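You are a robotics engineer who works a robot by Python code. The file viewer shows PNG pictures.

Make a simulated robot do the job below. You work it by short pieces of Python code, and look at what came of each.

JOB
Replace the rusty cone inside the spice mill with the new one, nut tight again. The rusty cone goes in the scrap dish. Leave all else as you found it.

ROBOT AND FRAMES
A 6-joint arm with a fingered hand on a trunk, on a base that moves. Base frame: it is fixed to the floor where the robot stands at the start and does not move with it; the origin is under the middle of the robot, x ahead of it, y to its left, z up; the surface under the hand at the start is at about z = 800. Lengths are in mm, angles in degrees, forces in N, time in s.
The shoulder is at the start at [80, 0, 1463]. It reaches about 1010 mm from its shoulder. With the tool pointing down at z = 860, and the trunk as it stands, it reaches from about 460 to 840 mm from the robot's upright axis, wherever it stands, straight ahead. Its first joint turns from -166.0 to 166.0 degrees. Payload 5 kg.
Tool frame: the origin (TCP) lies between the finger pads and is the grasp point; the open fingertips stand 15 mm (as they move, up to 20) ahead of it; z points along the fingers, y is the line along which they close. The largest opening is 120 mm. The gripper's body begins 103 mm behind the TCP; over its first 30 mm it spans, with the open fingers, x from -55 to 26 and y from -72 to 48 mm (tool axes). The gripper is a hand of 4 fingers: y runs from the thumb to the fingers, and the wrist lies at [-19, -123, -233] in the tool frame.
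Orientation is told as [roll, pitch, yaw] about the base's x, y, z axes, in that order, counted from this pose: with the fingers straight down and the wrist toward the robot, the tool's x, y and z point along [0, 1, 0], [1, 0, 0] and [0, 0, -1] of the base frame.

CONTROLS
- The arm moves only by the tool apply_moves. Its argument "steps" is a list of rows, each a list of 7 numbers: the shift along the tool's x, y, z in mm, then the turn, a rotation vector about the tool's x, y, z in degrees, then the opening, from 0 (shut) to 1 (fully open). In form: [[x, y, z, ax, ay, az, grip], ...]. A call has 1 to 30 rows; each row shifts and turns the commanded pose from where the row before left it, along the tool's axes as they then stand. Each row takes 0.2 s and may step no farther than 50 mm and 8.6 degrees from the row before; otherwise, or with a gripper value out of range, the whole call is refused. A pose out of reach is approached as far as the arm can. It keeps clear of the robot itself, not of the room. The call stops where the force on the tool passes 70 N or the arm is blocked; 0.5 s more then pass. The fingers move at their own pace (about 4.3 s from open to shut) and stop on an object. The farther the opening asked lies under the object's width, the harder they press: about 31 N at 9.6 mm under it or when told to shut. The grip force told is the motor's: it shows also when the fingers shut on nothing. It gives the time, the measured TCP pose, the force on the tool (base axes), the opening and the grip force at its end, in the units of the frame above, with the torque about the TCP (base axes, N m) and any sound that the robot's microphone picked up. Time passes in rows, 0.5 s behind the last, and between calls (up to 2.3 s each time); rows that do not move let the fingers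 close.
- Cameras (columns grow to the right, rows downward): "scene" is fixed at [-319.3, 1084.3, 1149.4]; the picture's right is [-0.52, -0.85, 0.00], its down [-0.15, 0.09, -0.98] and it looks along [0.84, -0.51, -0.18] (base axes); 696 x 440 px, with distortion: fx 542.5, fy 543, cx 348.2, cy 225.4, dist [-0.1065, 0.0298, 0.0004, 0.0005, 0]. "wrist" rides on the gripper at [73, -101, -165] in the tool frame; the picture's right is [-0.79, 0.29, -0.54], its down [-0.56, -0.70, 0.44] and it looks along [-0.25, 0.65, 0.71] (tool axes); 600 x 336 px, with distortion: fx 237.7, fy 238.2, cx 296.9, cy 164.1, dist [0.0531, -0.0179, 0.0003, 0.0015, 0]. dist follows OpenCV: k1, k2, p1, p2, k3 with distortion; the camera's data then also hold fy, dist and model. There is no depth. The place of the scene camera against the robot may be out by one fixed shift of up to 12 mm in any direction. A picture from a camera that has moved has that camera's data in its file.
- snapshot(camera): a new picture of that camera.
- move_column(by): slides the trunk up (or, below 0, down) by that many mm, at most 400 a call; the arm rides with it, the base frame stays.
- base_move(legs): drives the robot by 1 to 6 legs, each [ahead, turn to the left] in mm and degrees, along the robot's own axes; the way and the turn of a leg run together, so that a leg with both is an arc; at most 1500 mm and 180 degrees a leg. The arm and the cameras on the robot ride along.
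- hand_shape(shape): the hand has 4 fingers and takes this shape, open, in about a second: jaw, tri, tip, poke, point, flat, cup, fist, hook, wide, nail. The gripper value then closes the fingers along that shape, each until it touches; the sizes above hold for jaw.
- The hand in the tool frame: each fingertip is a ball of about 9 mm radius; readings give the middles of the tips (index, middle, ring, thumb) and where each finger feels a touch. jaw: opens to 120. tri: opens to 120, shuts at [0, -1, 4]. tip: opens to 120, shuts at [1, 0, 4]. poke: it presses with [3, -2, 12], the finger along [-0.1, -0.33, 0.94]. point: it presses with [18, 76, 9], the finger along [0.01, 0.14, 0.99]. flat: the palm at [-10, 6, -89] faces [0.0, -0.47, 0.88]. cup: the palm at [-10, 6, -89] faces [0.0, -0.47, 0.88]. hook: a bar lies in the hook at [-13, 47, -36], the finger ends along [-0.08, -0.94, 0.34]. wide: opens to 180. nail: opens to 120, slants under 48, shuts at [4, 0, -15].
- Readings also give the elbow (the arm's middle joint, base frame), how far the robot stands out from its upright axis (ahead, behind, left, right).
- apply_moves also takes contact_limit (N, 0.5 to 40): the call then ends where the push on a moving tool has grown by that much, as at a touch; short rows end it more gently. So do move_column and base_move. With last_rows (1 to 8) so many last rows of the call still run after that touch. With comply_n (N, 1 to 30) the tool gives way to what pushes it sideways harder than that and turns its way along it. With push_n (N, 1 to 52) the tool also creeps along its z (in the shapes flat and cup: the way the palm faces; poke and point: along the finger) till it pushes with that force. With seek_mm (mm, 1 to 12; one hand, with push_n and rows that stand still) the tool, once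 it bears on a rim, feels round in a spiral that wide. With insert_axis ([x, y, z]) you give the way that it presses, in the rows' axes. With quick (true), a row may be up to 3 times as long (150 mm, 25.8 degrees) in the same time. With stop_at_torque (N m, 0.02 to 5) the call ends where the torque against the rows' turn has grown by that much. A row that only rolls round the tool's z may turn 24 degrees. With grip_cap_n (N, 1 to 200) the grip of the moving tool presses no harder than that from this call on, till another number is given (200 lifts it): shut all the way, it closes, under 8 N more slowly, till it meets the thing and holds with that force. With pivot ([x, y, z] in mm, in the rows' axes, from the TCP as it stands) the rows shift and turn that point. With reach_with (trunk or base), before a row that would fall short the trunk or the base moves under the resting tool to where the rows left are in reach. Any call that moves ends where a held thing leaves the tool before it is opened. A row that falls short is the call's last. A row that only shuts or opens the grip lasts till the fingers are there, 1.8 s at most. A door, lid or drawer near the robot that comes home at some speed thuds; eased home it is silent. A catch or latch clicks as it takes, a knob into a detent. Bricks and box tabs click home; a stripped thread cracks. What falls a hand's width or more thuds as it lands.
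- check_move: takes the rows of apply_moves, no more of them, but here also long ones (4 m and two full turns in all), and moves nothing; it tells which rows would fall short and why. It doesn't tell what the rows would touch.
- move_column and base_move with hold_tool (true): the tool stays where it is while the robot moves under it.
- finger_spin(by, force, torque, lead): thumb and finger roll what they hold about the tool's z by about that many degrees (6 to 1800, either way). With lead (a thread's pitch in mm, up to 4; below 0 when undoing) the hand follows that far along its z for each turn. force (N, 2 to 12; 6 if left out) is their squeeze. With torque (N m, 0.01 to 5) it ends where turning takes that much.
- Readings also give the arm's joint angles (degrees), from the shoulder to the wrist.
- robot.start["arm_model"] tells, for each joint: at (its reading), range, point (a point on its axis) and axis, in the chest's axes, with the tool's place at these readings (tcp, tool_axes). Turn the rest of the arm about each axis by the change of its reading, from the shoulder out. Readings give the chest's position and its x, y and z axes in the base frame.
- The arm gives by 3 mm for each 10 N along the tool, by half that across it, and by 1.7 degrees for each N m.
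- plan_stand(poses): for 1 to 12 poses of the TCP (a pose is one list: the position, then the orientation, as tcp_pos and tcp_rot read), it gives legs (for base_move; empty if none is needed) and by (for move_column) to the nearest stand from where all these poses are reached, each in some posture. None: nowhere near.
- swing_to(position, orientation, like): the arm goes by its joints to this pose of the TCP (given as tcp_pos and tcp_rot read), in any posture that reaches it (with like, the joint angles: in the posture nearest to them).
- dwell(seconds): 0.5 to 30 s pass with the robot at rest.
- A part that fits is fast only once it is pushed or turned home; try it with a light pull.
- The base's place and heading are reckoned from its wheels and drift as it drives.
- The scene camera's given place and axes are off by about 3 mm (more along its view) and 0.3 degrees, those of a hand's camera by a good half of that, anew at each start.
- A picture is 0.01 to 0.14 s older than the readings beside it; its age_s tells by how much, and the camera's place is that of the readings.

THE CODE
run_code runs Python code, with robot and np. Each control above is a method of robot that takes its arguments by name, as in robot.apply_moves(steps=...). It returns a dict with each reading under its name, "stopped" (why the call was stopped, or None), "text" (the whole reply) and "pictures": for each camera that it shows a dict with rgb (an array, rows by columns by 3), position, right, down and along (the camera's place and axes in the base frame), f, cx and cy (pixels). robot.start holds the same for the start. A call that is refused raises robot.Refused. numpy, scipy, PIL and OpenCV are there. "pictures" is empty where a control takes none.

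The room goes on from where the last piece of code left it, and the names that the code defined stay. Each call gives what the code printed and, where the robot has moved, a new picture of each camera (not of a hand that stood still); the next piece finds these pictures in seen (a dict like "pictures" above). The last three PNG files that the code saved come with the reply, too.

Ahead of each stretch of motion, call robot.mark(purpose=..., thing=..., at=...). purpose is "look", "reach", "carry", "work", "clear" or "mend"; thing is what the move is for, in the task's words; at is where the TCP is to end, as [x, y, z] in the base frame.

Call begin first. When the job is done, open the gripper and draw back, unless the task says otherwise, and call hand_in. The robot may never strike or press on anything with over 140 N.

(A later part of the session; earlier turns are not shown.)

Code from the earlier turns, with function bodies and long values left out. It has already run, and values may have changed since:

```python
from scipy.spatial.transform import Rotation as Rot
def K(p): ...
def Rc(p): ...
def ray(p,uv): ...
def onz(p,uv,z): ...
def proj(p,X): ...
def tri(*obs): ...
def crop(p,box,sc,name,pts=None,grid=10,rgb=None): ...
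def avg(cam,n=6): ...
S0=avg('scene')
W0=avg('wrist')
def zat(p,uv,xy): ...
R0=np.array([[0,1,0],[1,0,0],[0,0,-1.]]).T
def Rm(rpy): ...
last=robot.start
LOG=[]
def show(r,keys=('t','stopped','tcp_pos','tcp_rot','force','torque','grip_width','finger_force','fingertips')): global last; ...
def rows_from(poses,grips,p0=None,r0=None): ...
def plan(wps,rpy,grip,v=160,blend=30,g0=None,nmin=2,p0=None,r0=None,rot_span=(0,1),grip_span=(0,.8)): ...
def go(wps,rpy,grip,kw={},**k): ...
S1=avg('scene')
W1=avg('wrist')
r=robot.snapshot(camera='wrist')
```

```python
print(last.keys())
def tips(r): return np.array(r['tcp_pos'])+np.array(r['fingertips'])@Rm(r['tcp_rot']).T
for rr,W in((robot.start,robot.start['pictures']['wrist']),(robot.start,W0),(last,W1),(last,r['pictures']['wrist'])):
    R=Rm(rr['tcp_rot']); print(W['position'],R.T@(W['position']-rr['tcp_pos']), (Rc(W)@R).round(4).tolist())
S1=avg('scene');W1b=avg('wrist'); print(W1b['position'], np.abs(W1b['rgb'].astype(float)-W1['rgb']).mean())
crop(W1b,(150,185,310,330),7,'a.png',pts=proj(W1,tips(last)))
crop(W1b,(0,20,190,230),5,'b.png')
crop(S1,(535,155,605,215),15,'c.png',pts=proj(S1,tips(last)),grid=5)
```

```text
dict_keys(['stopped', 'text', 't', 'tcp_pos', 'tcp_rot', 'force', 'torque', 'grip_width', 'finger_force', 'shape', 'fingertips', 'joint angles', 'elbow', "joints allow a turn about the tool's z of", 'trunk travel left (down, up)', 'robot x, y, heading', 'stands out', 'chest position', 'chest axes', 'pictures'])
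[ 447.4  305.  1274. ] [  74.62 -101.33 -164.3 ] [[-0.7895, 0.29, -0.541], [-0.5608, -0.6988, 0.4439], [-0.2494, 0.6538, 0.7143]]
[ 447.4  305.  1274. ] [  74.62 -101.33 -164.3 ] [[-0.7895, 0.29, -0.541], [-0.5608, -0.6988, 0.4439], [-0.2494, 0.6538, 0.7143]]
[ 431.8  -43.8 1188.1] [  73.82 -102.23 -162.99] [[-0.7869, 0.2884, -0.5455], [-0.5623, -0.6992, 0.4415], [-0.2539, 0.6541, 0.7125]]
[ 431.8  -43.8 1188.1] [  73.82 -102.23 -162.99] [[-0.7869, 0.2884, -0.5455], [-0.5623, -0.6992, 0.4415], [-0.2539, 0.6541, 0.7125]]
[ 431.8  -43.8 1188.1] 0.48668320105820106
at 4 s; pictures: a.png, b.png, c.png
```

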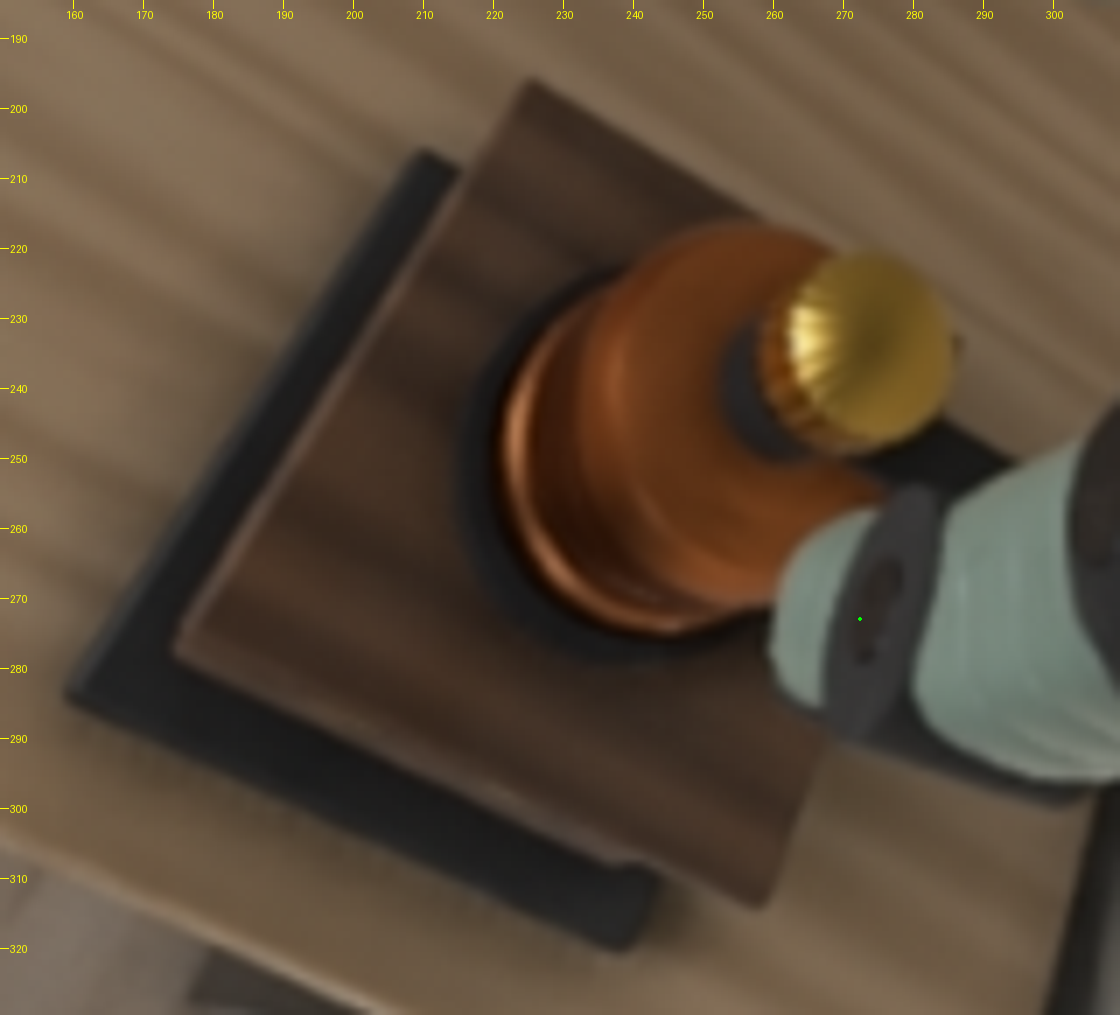

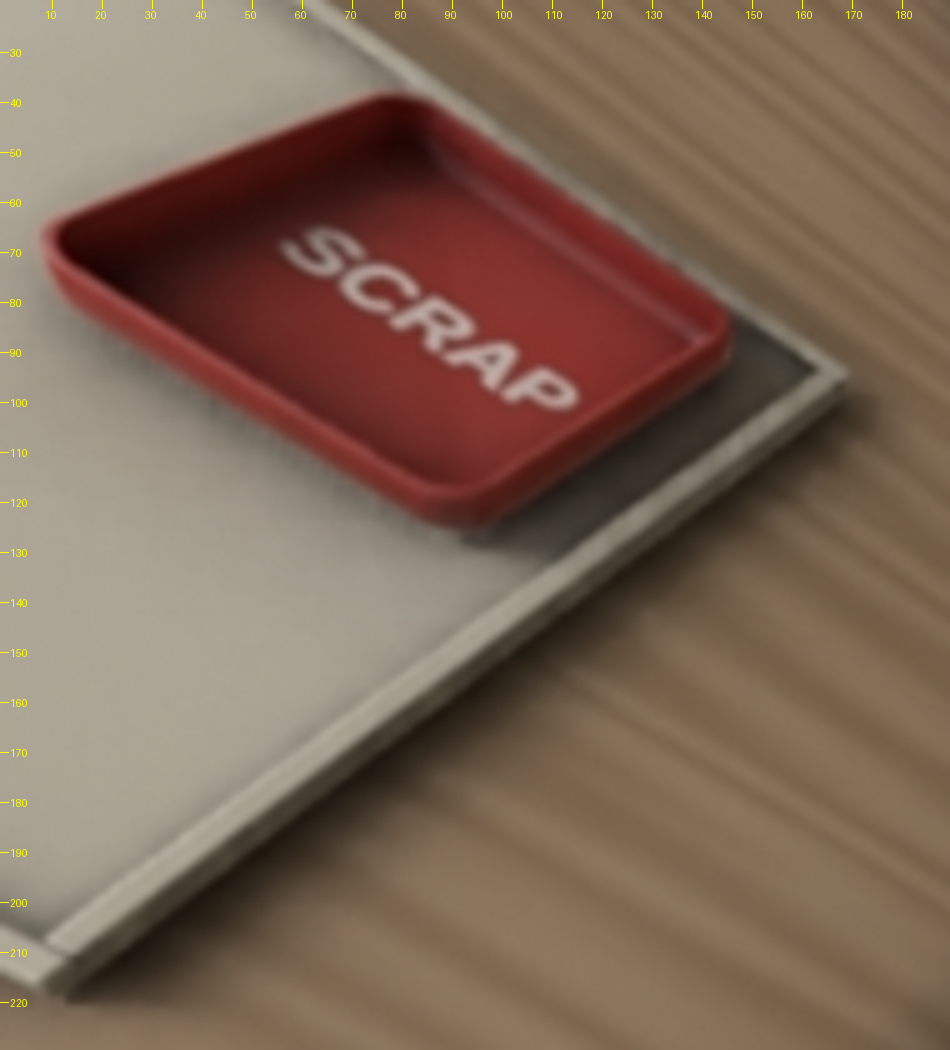

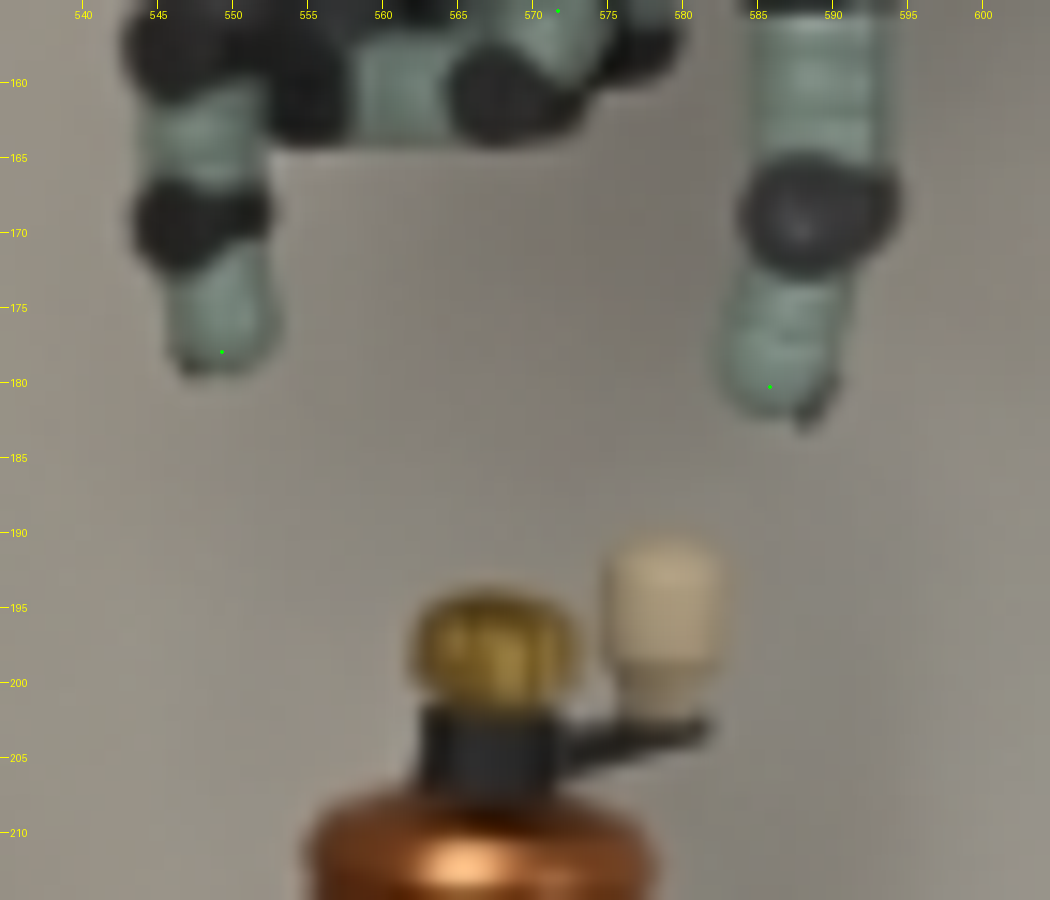

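```python
from scipy.optimize import least_squares
Rs=Rm(robot.start['tcp_rot']); TREL=Rs.T@(W0['position']-robot.start['tcp_pos']); RREL=Rc(W0)@Rs
def rpy_of(R): return Rot.from_matrix(R@R0.T).as_euler('xyz',degrees=True)
def tool_of(W):
    R=Rot.from_matrix(Rc(W).T@RREL).as_matrix(); return W['position']-R@TREL,R
p_,R_=tool_of(W1); print(p_,rpy_of(R_))
def adj(p,d,local=False):
    q=dict(p); R=Rot.from_rotvec(d[3:6],degrees=True).as_matrix()@Rc(p)
    q['right'],q['down'],q['along']=R; q['position']=p['position']+(Rc(p).T@d[:3] if local else d[:3]); return q
def sq(c,yaw,h,z,sx,sy):
    a=np.radians(yaw); return np.array([c[0]+h*(sx*np.cos(a)-sy*np.sin(a)),c[1]+h*(sx*np.sin(a)+sy*np.cos(a)),z])
H1=last
t1=p_+np.array(H1['fingertips'])@R_.T; t0=tips(robot.start)
def res(x):
    S=adj(S0,x[0:6]); Wa=adj(W0,x[6:12],True); Wb=adj(W1,x[6:12],True)
    c=x[12:14];yaw,h,z,zn=x[14:18]; o=[]
    A,B,C,D=[sq(c,yaw,h,z,*s) for s in((1,1),(-1,1),(-1,-1),(1,-1))]
    T1=[*x[18:20],x[24]];T2=[*x[20:22],x[24]];T3=[*x[22:24],x[24]];CN=x[25:28];N=[*c,zn]
    for p,X,uv,s in[(Wb,A,(225,195.2),.5),(Wb,B,(175.5,276.5),1),(Wb,C,(258.3,315),.5),(Wa,A,(349,304.5),.8),(Wa,D,(388,313),.8),(S,A,(536.6,231),.4),(S,C,(593.3,231),.4),(S,B,(576,236.5),1),
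      (Wa,T1,(267.3,215),.5),(Wb,T1,(169.7,94),.5),(Wb,T2,(7.5,217),.7),(S,T2,(545.3,278.3),.5),(Wa,T3,(68.5,144),.5),(S,T3,(349,287.3),.5),(S,CN,(443.3,290.3),.3),(Wa,CN,(10.3,289.3),.4),
      (S,t1[0],(549.4,176.2),.4),(S,t1[3],(586,178.7),.4),(S,t0[3],(500.1,145.4),.4),(S,t0[0],(452.2,143.3),.4),(Wb,t1[0],(307,175.6),.5),(Wa,t0[1],(323,168.6),.6),
      (S,N,(567.5,194.0),.3),(Wb,N,(275,234),1.5)]:
        o+=list((proj(p,X)[0]-uv)/s)
    o+=list(x[0:3]/6)+list(x[3:6]/.25)+list(x[6:9]/1.5)+list(x[9:12]/.17)
    return np.array(o)
x0=np.r_[np.zeros(12),547,-95,13,55,882,978,696,161,458,82,620,515,810,437,412,838]
f=least_squares(res,x0); print(f.x,f.cost); print(np.sqrt(np.diag(np.linalg.inv(f.jac.T@f.jac)))); print(f.fun)
DS=f.x[:6];DW=f.x[6:12];AX=f.x[12:14]
def cS(p): return adj(p,DS)
def cW(p): return adj(p,DW,True)
def circ(c,r,z,n=40): return np.array([[c[0]+r*np.cos(a),c[1]+r*np.sin(a),z] for a in np.linspace(0,2*np.pi,n,endpoint=False)])
for n,uv in [('nut top',(567.5,194.0)),('nut bot',(567.2,201.6)),('hub bot',(567,207.6)),('nutL',(562,198)),('nutR',(573,198)),('hubL',(562.6,204)),('hubR',(571.7,204)),('housL',(555,220)),('housR',(577.3,220)),('shoulder',(566.5,211.5)),('box top',(565,231.2))]:
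    print(n,zat(cS(S0),uv,AX))
```

```text
[ 547.07  -93.85 1023.66] [-0.1   0.15 13.13]
[   0.24    1.53   -0.41    0.15   -0.07   -0.09    0.27    0.32   -0.2
    0.14    0.04   -0.03  548.51 -101.34   13.33   53.48  880.28  976.26
  692.89  161.3   438.5   106.4   618.72  512.75  811.6   435.76  412.59
  836.58] 6.584276417833073
[3.64 2.3  3.21 0.15 0.12 0.11 0.67 0.63 1.15 0.12 0.13 0.11 0.78 0.65
 0.31 0.28 0.94 0.96 1.23 1.16 1.1  1.11 1.31 1.29 1.06 1.08 1.05 1.2 ]
[-0.46  0.73 -0.21 -1.24  0.33  0.61 -0.46  0.06 -0.08  0.34 -0.3  -0.29
 -0.64 -0.41  0.64  0.31 -0.13 -0.05  0.04  0.09  0.06 -0.28  0.41  0.33
 -0.04  0.13 -0.12 -0.38 -0.   -0.    0.    0.    0.54  0.37  0.4  -0.14
 -0.48 -0.67  0.    0.72  0.85  0.63 -1.   -1.05 -0.    0.33  0.96 -0.76
  0.04  0.25 -0.07  0.61 -0.27 -0.37  0.18  0.21 -0.13  0.85  0.22 -0.18]
nut top [ 548.52 -101.32  976.47]
nut bot [ 548.1  -101.63  956.84]
hub bot [ 547.68 -101.94  941.29]
nutL [558.83 -93.65 965.45]
nutR [ 537.06 -109.53  966.92]
hubL [556.86 -95.14 949.99]
hubR [ 538.82 -108.3   951.29]
housL [569.67 -85.28 907.12]
housR [ 525.23 -117.67  910.84]
shoulder [ 548.13 -101.61  931.1 ]
box top [ 548.32 -101.47  879.36]
at 4 s; pictures: none, as the robot has not moved
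```

```python
pts=np.vstack([circ(AX,13,960),circ(AX,13,970),circ(AX,11,943),circ(AX,27.5,931),circ(AX,34,881),circ(AX,34,886),[[*AX,976.3]]])
crop(W1b,(205,205,305,290),12,'a.png',pts=proj(cW(W1),pts))
crop(S1,(545,185,590,240),20,'b.png',pts=proj(cS(S1),pts),grid=5)
for uv in [(284,244.3),(294,250),(272,250.5),(277,254)]: print(onz(cW(W1),uv,950)-[*AX,0])
```

```text
[ 10.8  -21.62 950.  ]
[ 14.28 -35.14 950.  ]
[ -4.01 -13.98 950.  ]
[ -2.98 -20.76 950.  ]
at 4 s; pictures: a.png, b.png
```

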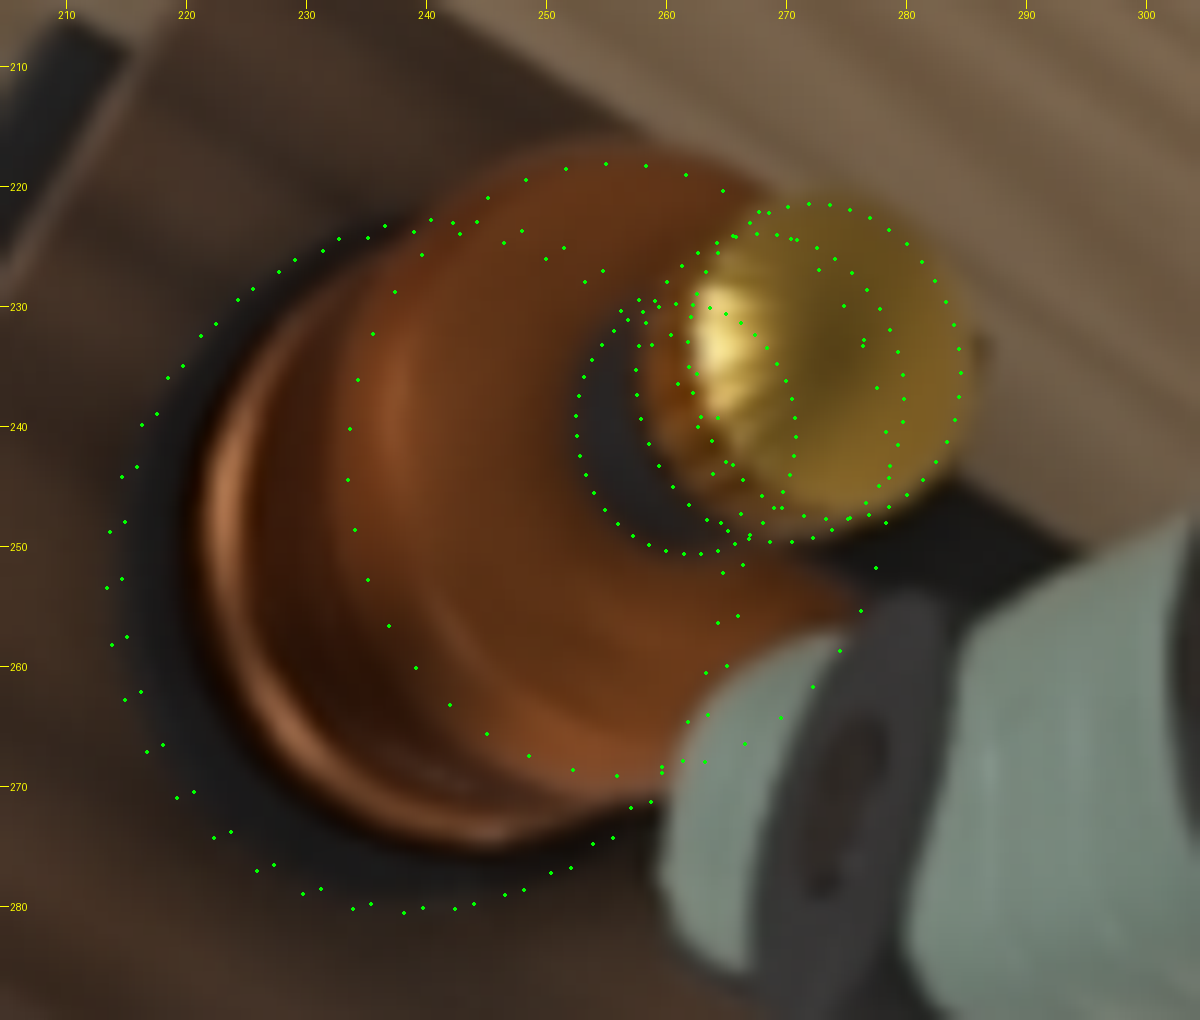

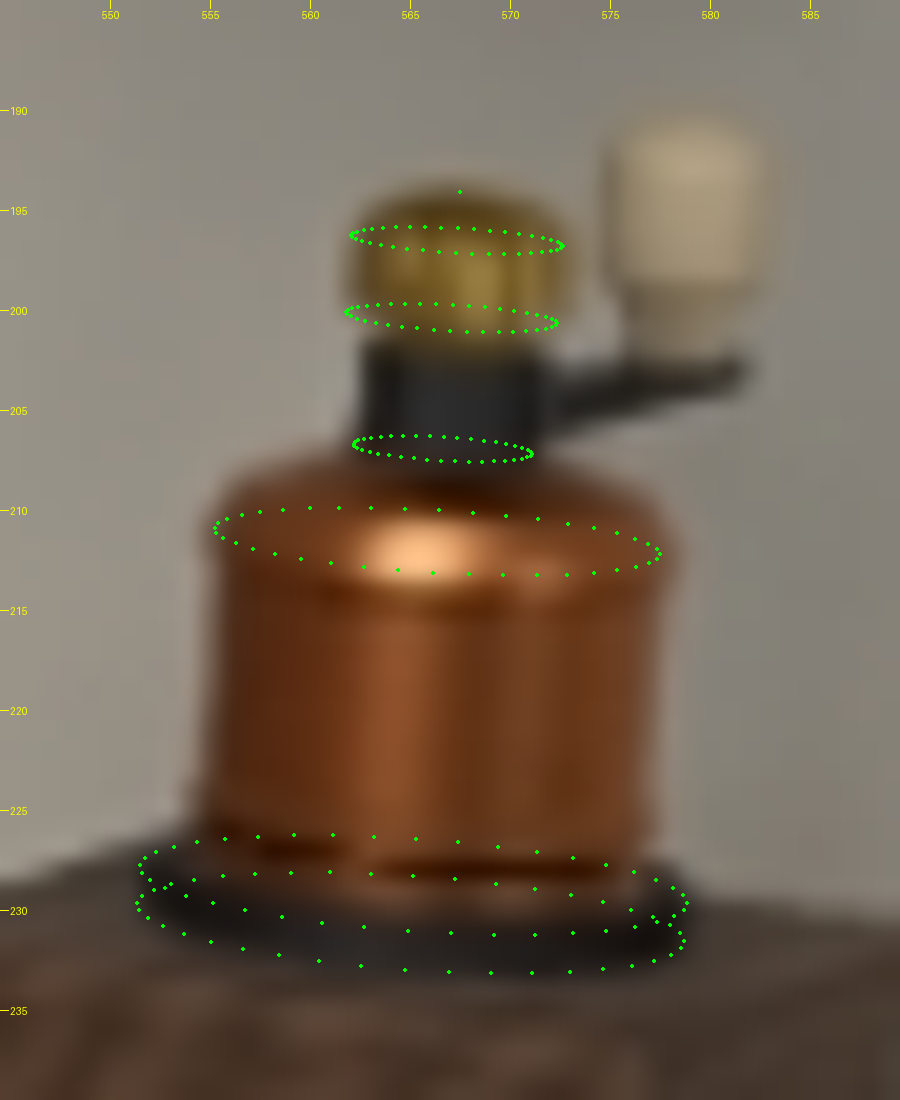

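```python
def now():
    W=robot.snapshot(camera='wrist')['pictures']['wrist']; p,R=tool_of(W); return p,rpy_of(R)
def go(wps,rpy,grip,kw={},**k):
    if 'p0' not in k:
        p,r=now(); k['p0']=p;k['r0']=r
    return show(robot.apply_moves(steps=plan(wps,rpy,grip,**k),**kw))
AX=np.array([548.8,-101.5]);YAW=13.3
r=go([(*AX,1000),(*AX,969.5)],[0,0,YAW],0.36,v=80,blend=20)
```

```text
t: 5.7
tcp_pos: [549.0, -101.9, 969.7]
tcp_rot: [0.2, 0.2, 13.1]
force: [-1.2, -0.3, -0.6]
torque: [-0.02, 0.0, 0.04]
grip_width: 42.2
finger_force: 0.0
shape: tip
fingertips: [[-0.3, 30.7, 5.3], [-11.5, -4.6, -55.3], [-32.9, -7.5, -64.9], [0.1, -30.7, 3.5]]
joint angles: [22.7, 4.9, 0.0, 116.5, 20.6, -90.1, -30.0]
joints allow a turn about the tool's z of: [100.0, -60.0]
at 6 s; pictures: scene, wrist
```

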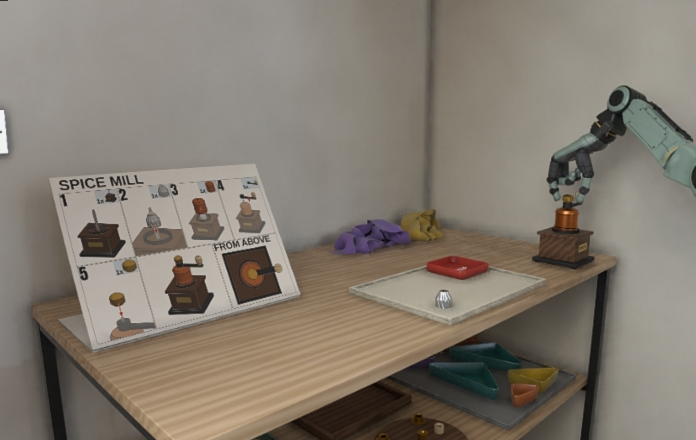

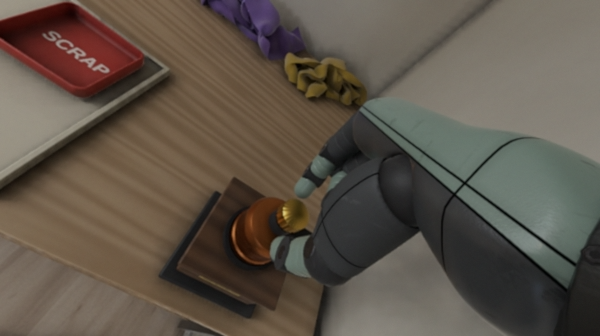

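```python
def look(wbox=(230,160,370,290),sbox=(535,165,605,240),wp=None,spp=None,n=4):
    global W,S
    W=cW(avg('wrist',n));S=cS(avg('scene',n)); p,r=now(); print('settled',p,r)
    crop(W,wbox,min(1100/(wbox[2]-wbox[0]),1000/(wbox[3]-wbox[1])),'a.png',pts=None if wp is None else proj(W,wp))
    crop(S,sbox,min(1000/(sbox[2]-sbox[0]),900/(sbox[3]-sbox[1])),'b.png',pts=None if spp is None else proj(S,spp))
pts=np.vstack([circ(AX,13,960),circ(AX,13,970),tips(last)[[0,3]]])
look(wp=pts,spp=tips(last)[[0,3]]); W2,S2=W,S
```

```text
settled [ 548.55 -103.44  970.85] [ 0.02  0.13 13.  ]
at 6 s; pictures: a.png, b.png
```

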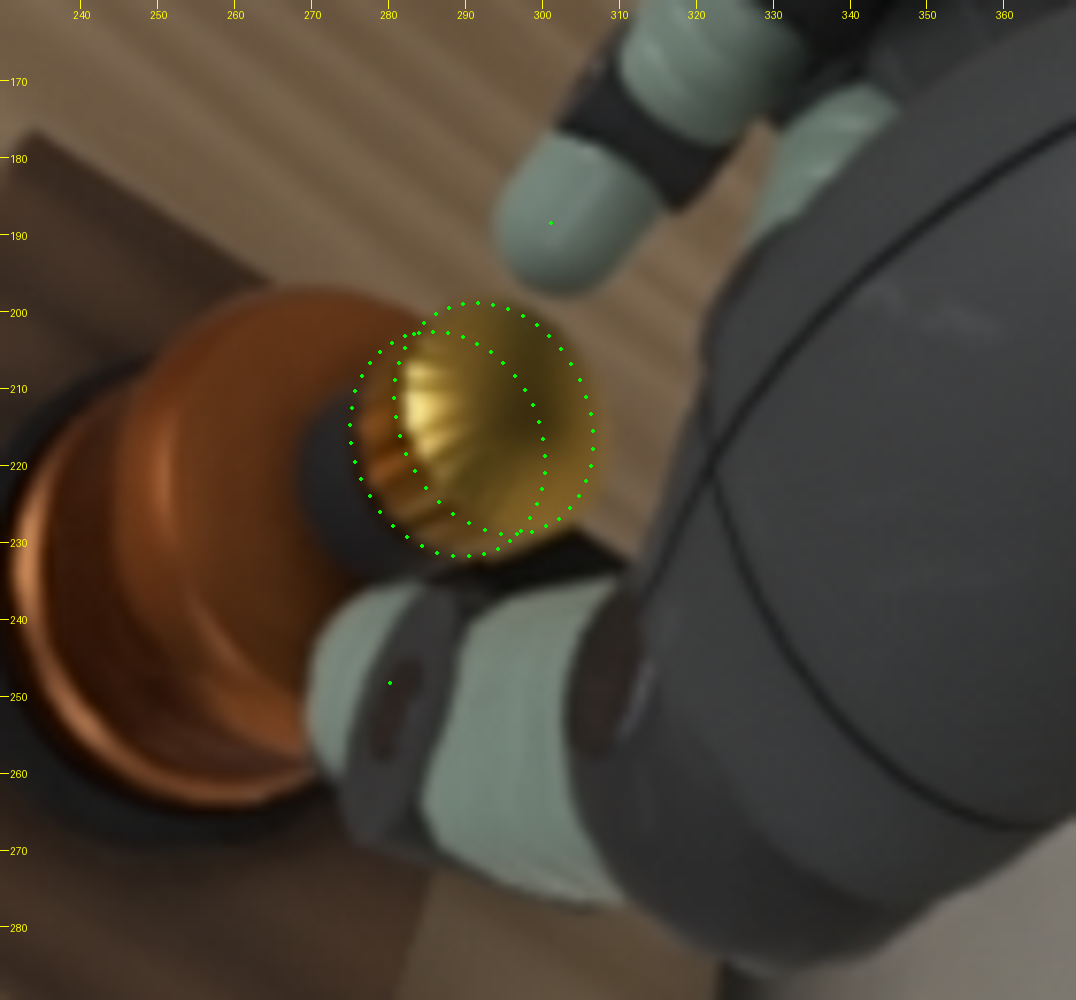

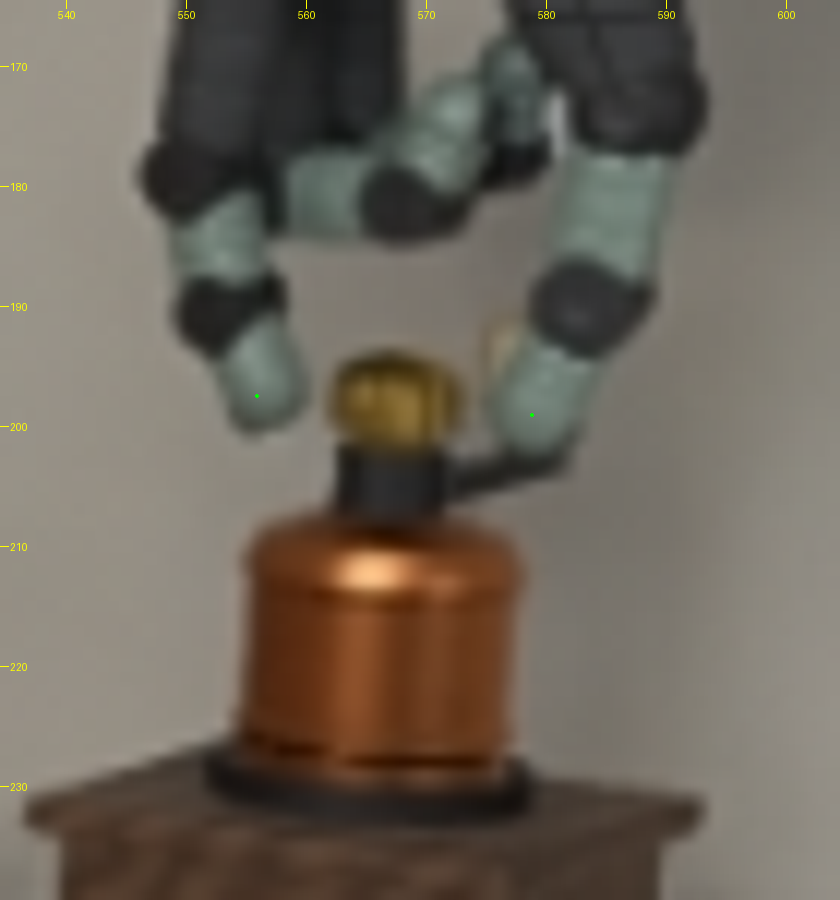

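```python
TREL=np.array([73.3,-101.3,-164.7])
robot.mark(purpose='work',thing='nut',at=[549,-101.5,976])
r=show(robot.finger_spin(by=-720,force=9,lead=-1.5))
look(wp=pts,spp=tips(last)[[0,3]])
```

```text
t: 68.4
tcp_pos: [548.5, -99.6, 973.8]
tcp_rot: [-0.6, -0.7, 53.9]
force: [0.5, -0.9, 0.3]
mean force: [-0.28, 0.12, -0.26]
torque: [0.0, 0.01, 0.0]
grip_width: 31.9
finger_force: 0.0
shape: tip
fingertips: [[1.0, 24.2, 5.0], [-10.8, -4.5, -62.3], [-33.3, -6.3, -72.5], [-0.1, -24.8, 3.6]]
joint angles: [27.4, 14.7, 0.0, 103.2, 39.0, -106.3, -66.2]
fingers rolled: -520.0
strokes: 6
settled [549.29 -99.8  971.55] [-0.64 -0.69 53.68]
at 68 s; pictures: scene, wrist, a.png, b.png
```

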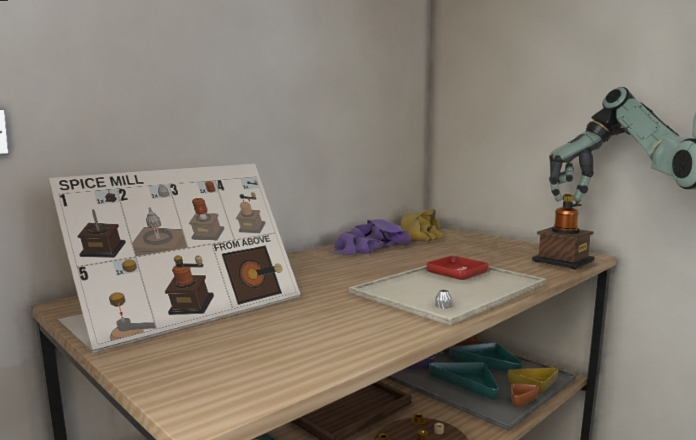

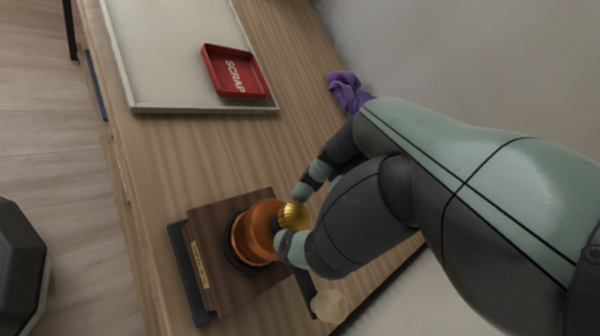

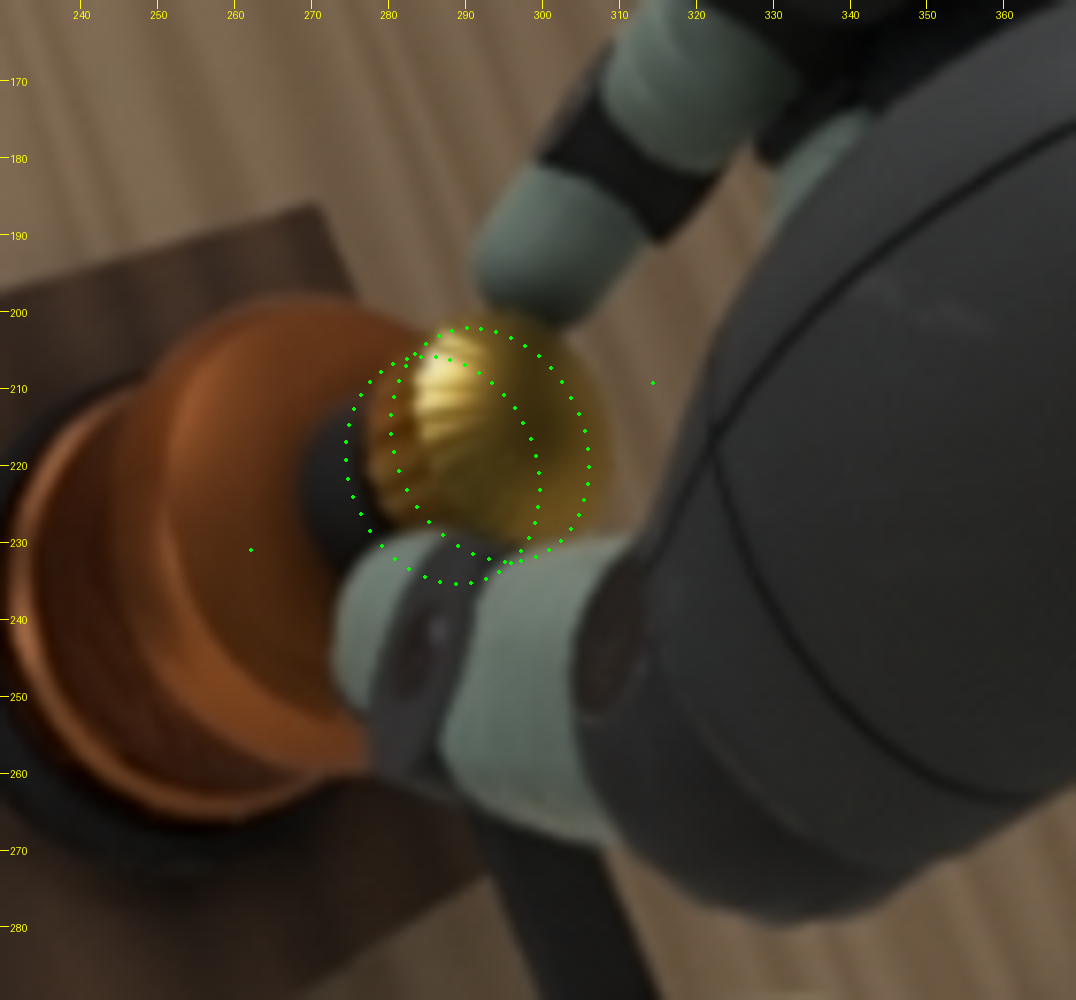

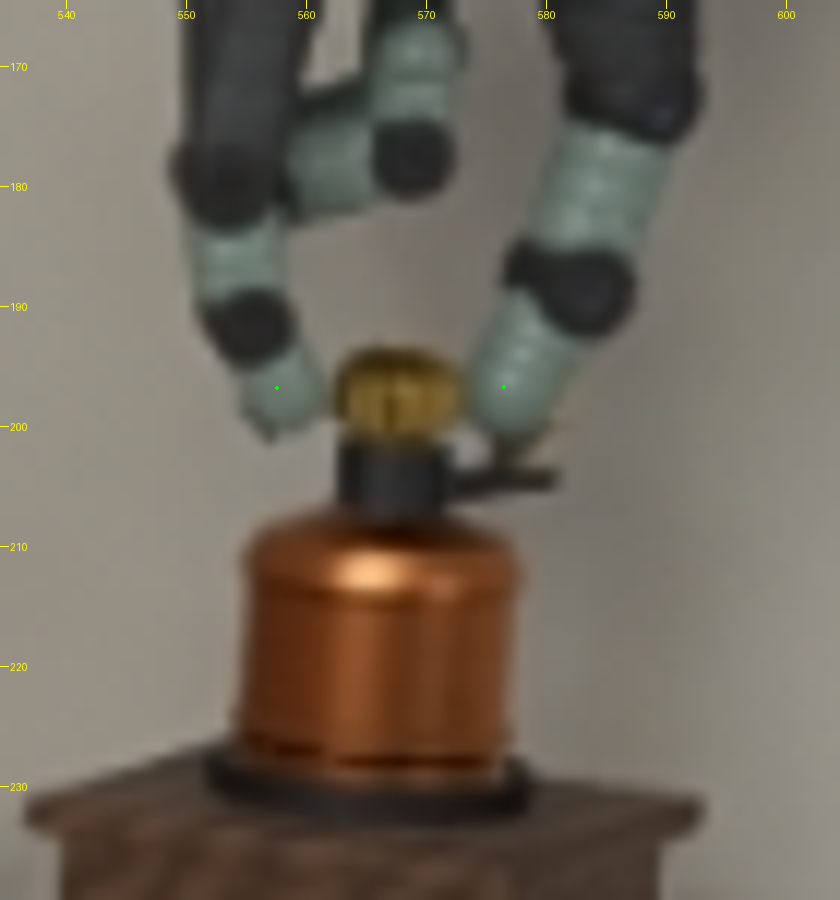

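```python
W3,S3=W,S; print(last['text'][-300:])
def prof(p,u0,u1,v0,v1): return p['rgb'][v0:v1,u0:u1].astype(float).mean(1)
for Sx in (S1,S2,S3):
    a=prof(Sx,566,570,189,206); print(a[:,2].round(0)); print(a[:,0].round(0))
crop(W3,(260,240,380,336),9,'a.png')
for uv in [(290.5,269),(300,290),(307.5,270),(316,290),(312,320)]: print(onz(W3,uv,949)-[*AX,0])
print(tri((W3,(332,306)),(cS(S1),(579,192.5)))[0]-[*AX,0])
```

```text
66.2]
elbow: [205.6, -65.5, 1080.3]
trunk travel left (down, up): [-742.0, 98.0]
robot x, y, heading: [-0.9, 0.4, 0.4]
stands out: [616.0, 296.0, 338.0, 338.0]
chest position: [-0.5, 0.1, 1463.6]
chest axes: [[1.0, 0.0, -0.0001], [0.0, 1.0, 0.0], [0.0001, 0.0, 1.0]]
fingers rolled: -520.0
strokes: 6
[122. 122. 123. 123. 119.  79.  28.  28.  46.  50.  48.  48.  42.  34.
  35.  41.  43.]
[136. 136. 136. 138. 142. 116.  83.  97. 125. 134. 130. 124. 102.  71.
  50.  44.  43.]
[110. 110. 111. 111. 109.  63.  17.  23.  44.  48.  44.  44.  39.  33.
  36.  42.  43.]
[125. 125. 126. 127. 130.  93.  61.  82. 117. 128. 124. 117.  96.  67.
  50.  44.  42.]
[110. 110. 111. 111.  99.  35.  10.  28.  46.  36.  35.  40.  32.  35.
  41.  46.  47.]
[125. 125. 126. 129. 125.  71.  59.  90. 119. 112. 108. 102.  77.  58.
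  48.  46.  46.]
[ -0.1  -38.37 949.  ]
[  4.81 -55.42 949.  ]
[ 17.06 -42.69 949.  ]
[ 21.   -59.36 949.  ]
[  9.98 -78.05 949.  ]
[ 13.9  -69.49 973.99]
at 68 s; pictures: a.png
```

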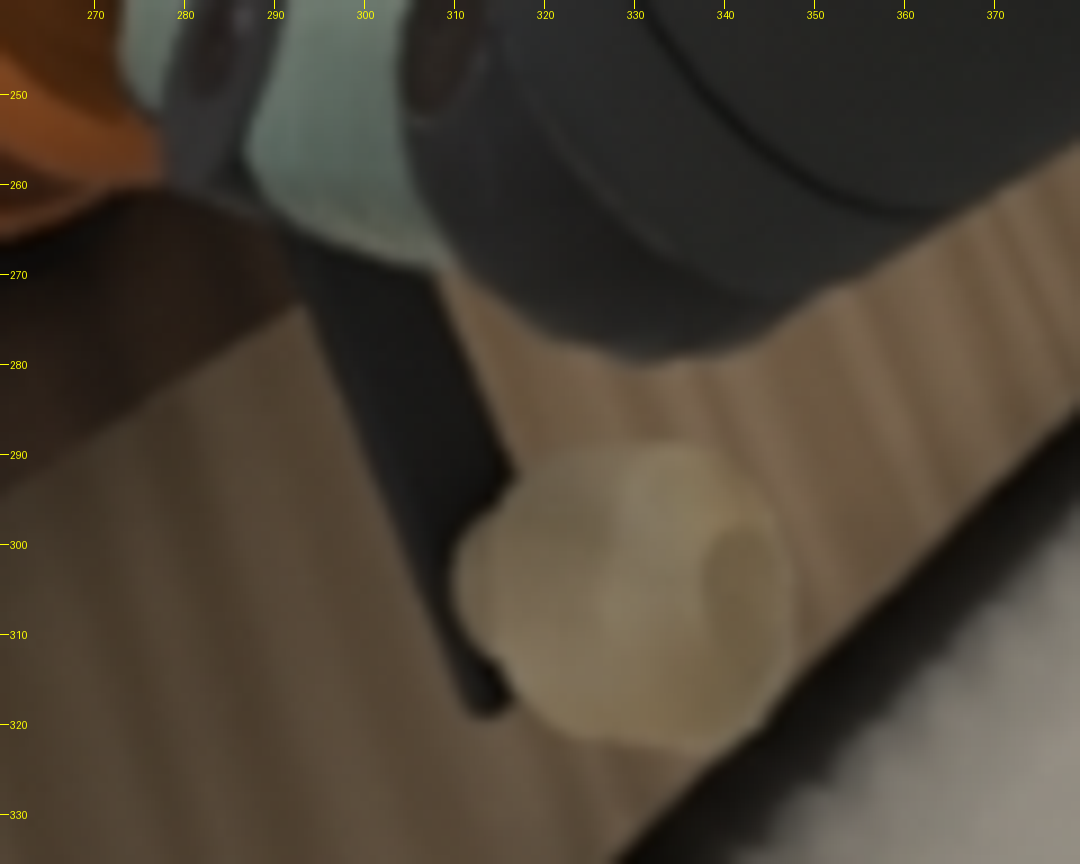

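```python
r=show(robot.finger_spin(by=-1440,force=7,lead=-1.0))
look(spp=tips(last)[[0,3]]); W4,S4=W,S
a=prof(S,566,570,186,206); print(a[:,2].round(0)); print(a[:,0].round(0))
```

```text
t: 130.7
tcp_pos: [550.2, -99.3, 975.2]
tcp_rot: [-1.0, -0.7, 54.4]
force: [0.1, 0.2, 0.3]
mean force: [-0.29, 0.17, -0.23]
torque: [0.0, -0.02, -0.03]
grip_width: 37.7
finger_force: 0.1
shape: tip
fingertips: [[0.9, 26.8, 4.9], [-11.1, -3.6, -57.4], [-32.5, -7.9, -65.7], [-0.2, -27.9, 4.5]]
joint angles: [27.2, 14.9, 0.0, 103.3, 39.0, -106.5, -66.5]
fingers rolled: -480.0
strokes: 6
settled [ 550.86 -101.41  973.67] [-0.98 -0.67 54.25]
[104. 105. 105. 105. 105. 106. 102.  63.  14.  18.  50.  52.  49.  46.
  32.  37.  40.  48.  51.  51.]
[120. 120. 119. 120. 120. 122. 124.  96.  57.  74. 122. 132. 130. 120.
  90.  72.  54.  50.  49.  50.]
at 131 s; pictures: scene, wrist, a.png, b.png
```

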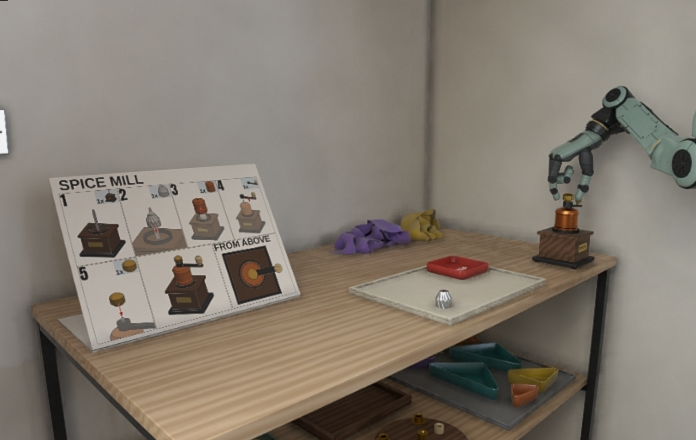

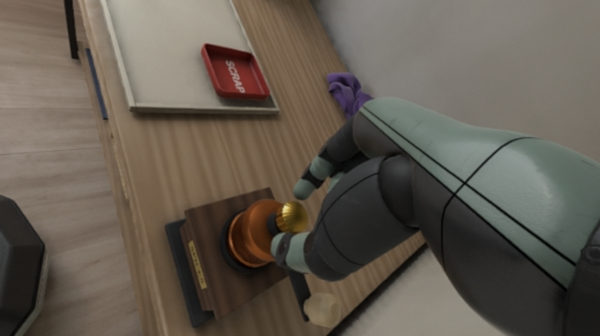

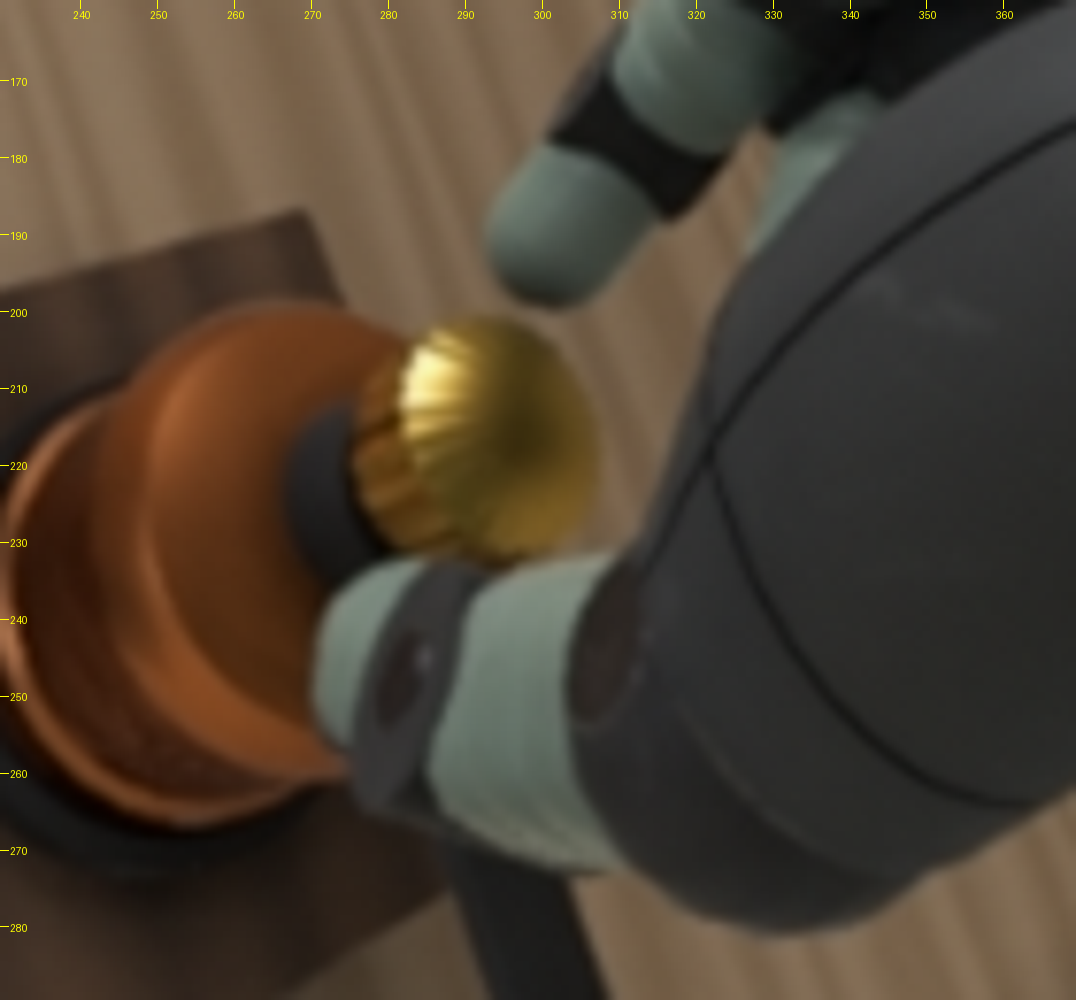

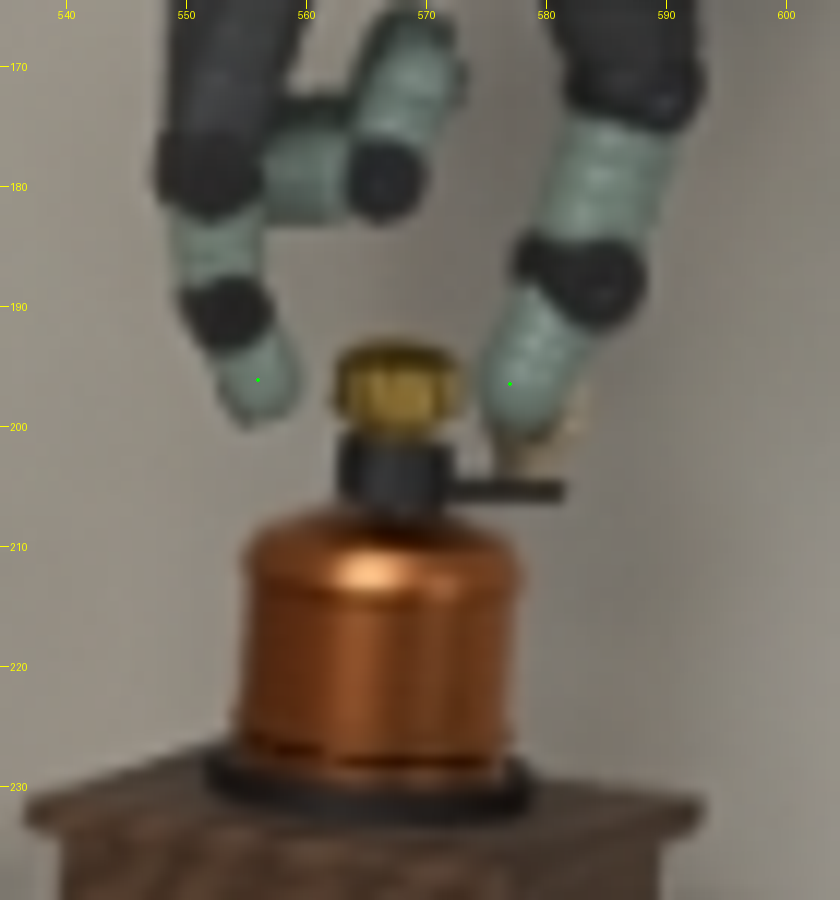

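```python
r=show(robot.finger_spin(by=-1440,force=7,lead=-1.0))
look(spp=tips(last)[[0,3]]); W5,S5=W,S
a=prof(S,566,570,186,206); print(a[:,2].round(0)); print(a[:,0].round(0))
```

```text
t: 192.7
tcp_pos: [548.3, -99.8, 976.9]
tcp_rot: [-1.7, -1.3, 54.7]
force: [-0.7, 0.9, -0.6]
mean force: [-0.09, 0.06, 1.04]
torque: [-0.01, 0.0, -0.04]
grip_width: 31.4
finger_force: 0.1
shape: tip
fingertips: [[1.2, 24.7, 5.2], [-10.9, -3.9, -61.3], [-33.7, -8.7, -69.2], [-1.2, -26.3, 3.0]]
joint angles: [27.8, 14.6, 0.0, 104.0, 39.6, -106.6, -67.3]
fingers rolled: -480.0
strokes: 6
settled [ 548.59 -101.76  975.82] [-1.83 -1.27 54.71]
[112. 112. 111. 112. 112. 111.  98.  31.   8.  27.  44.  44.  47.  54.
  34.  37.  46.  52.  54.  53.]
[126. 126. 126. 127. 128. 131. 124.  66.  56.  90. 119. 125. 129. 126.
  87.  64.  54.  52.  52.  53.]
at 193 s; pictures: scene, wrist, a.png, b.png
```

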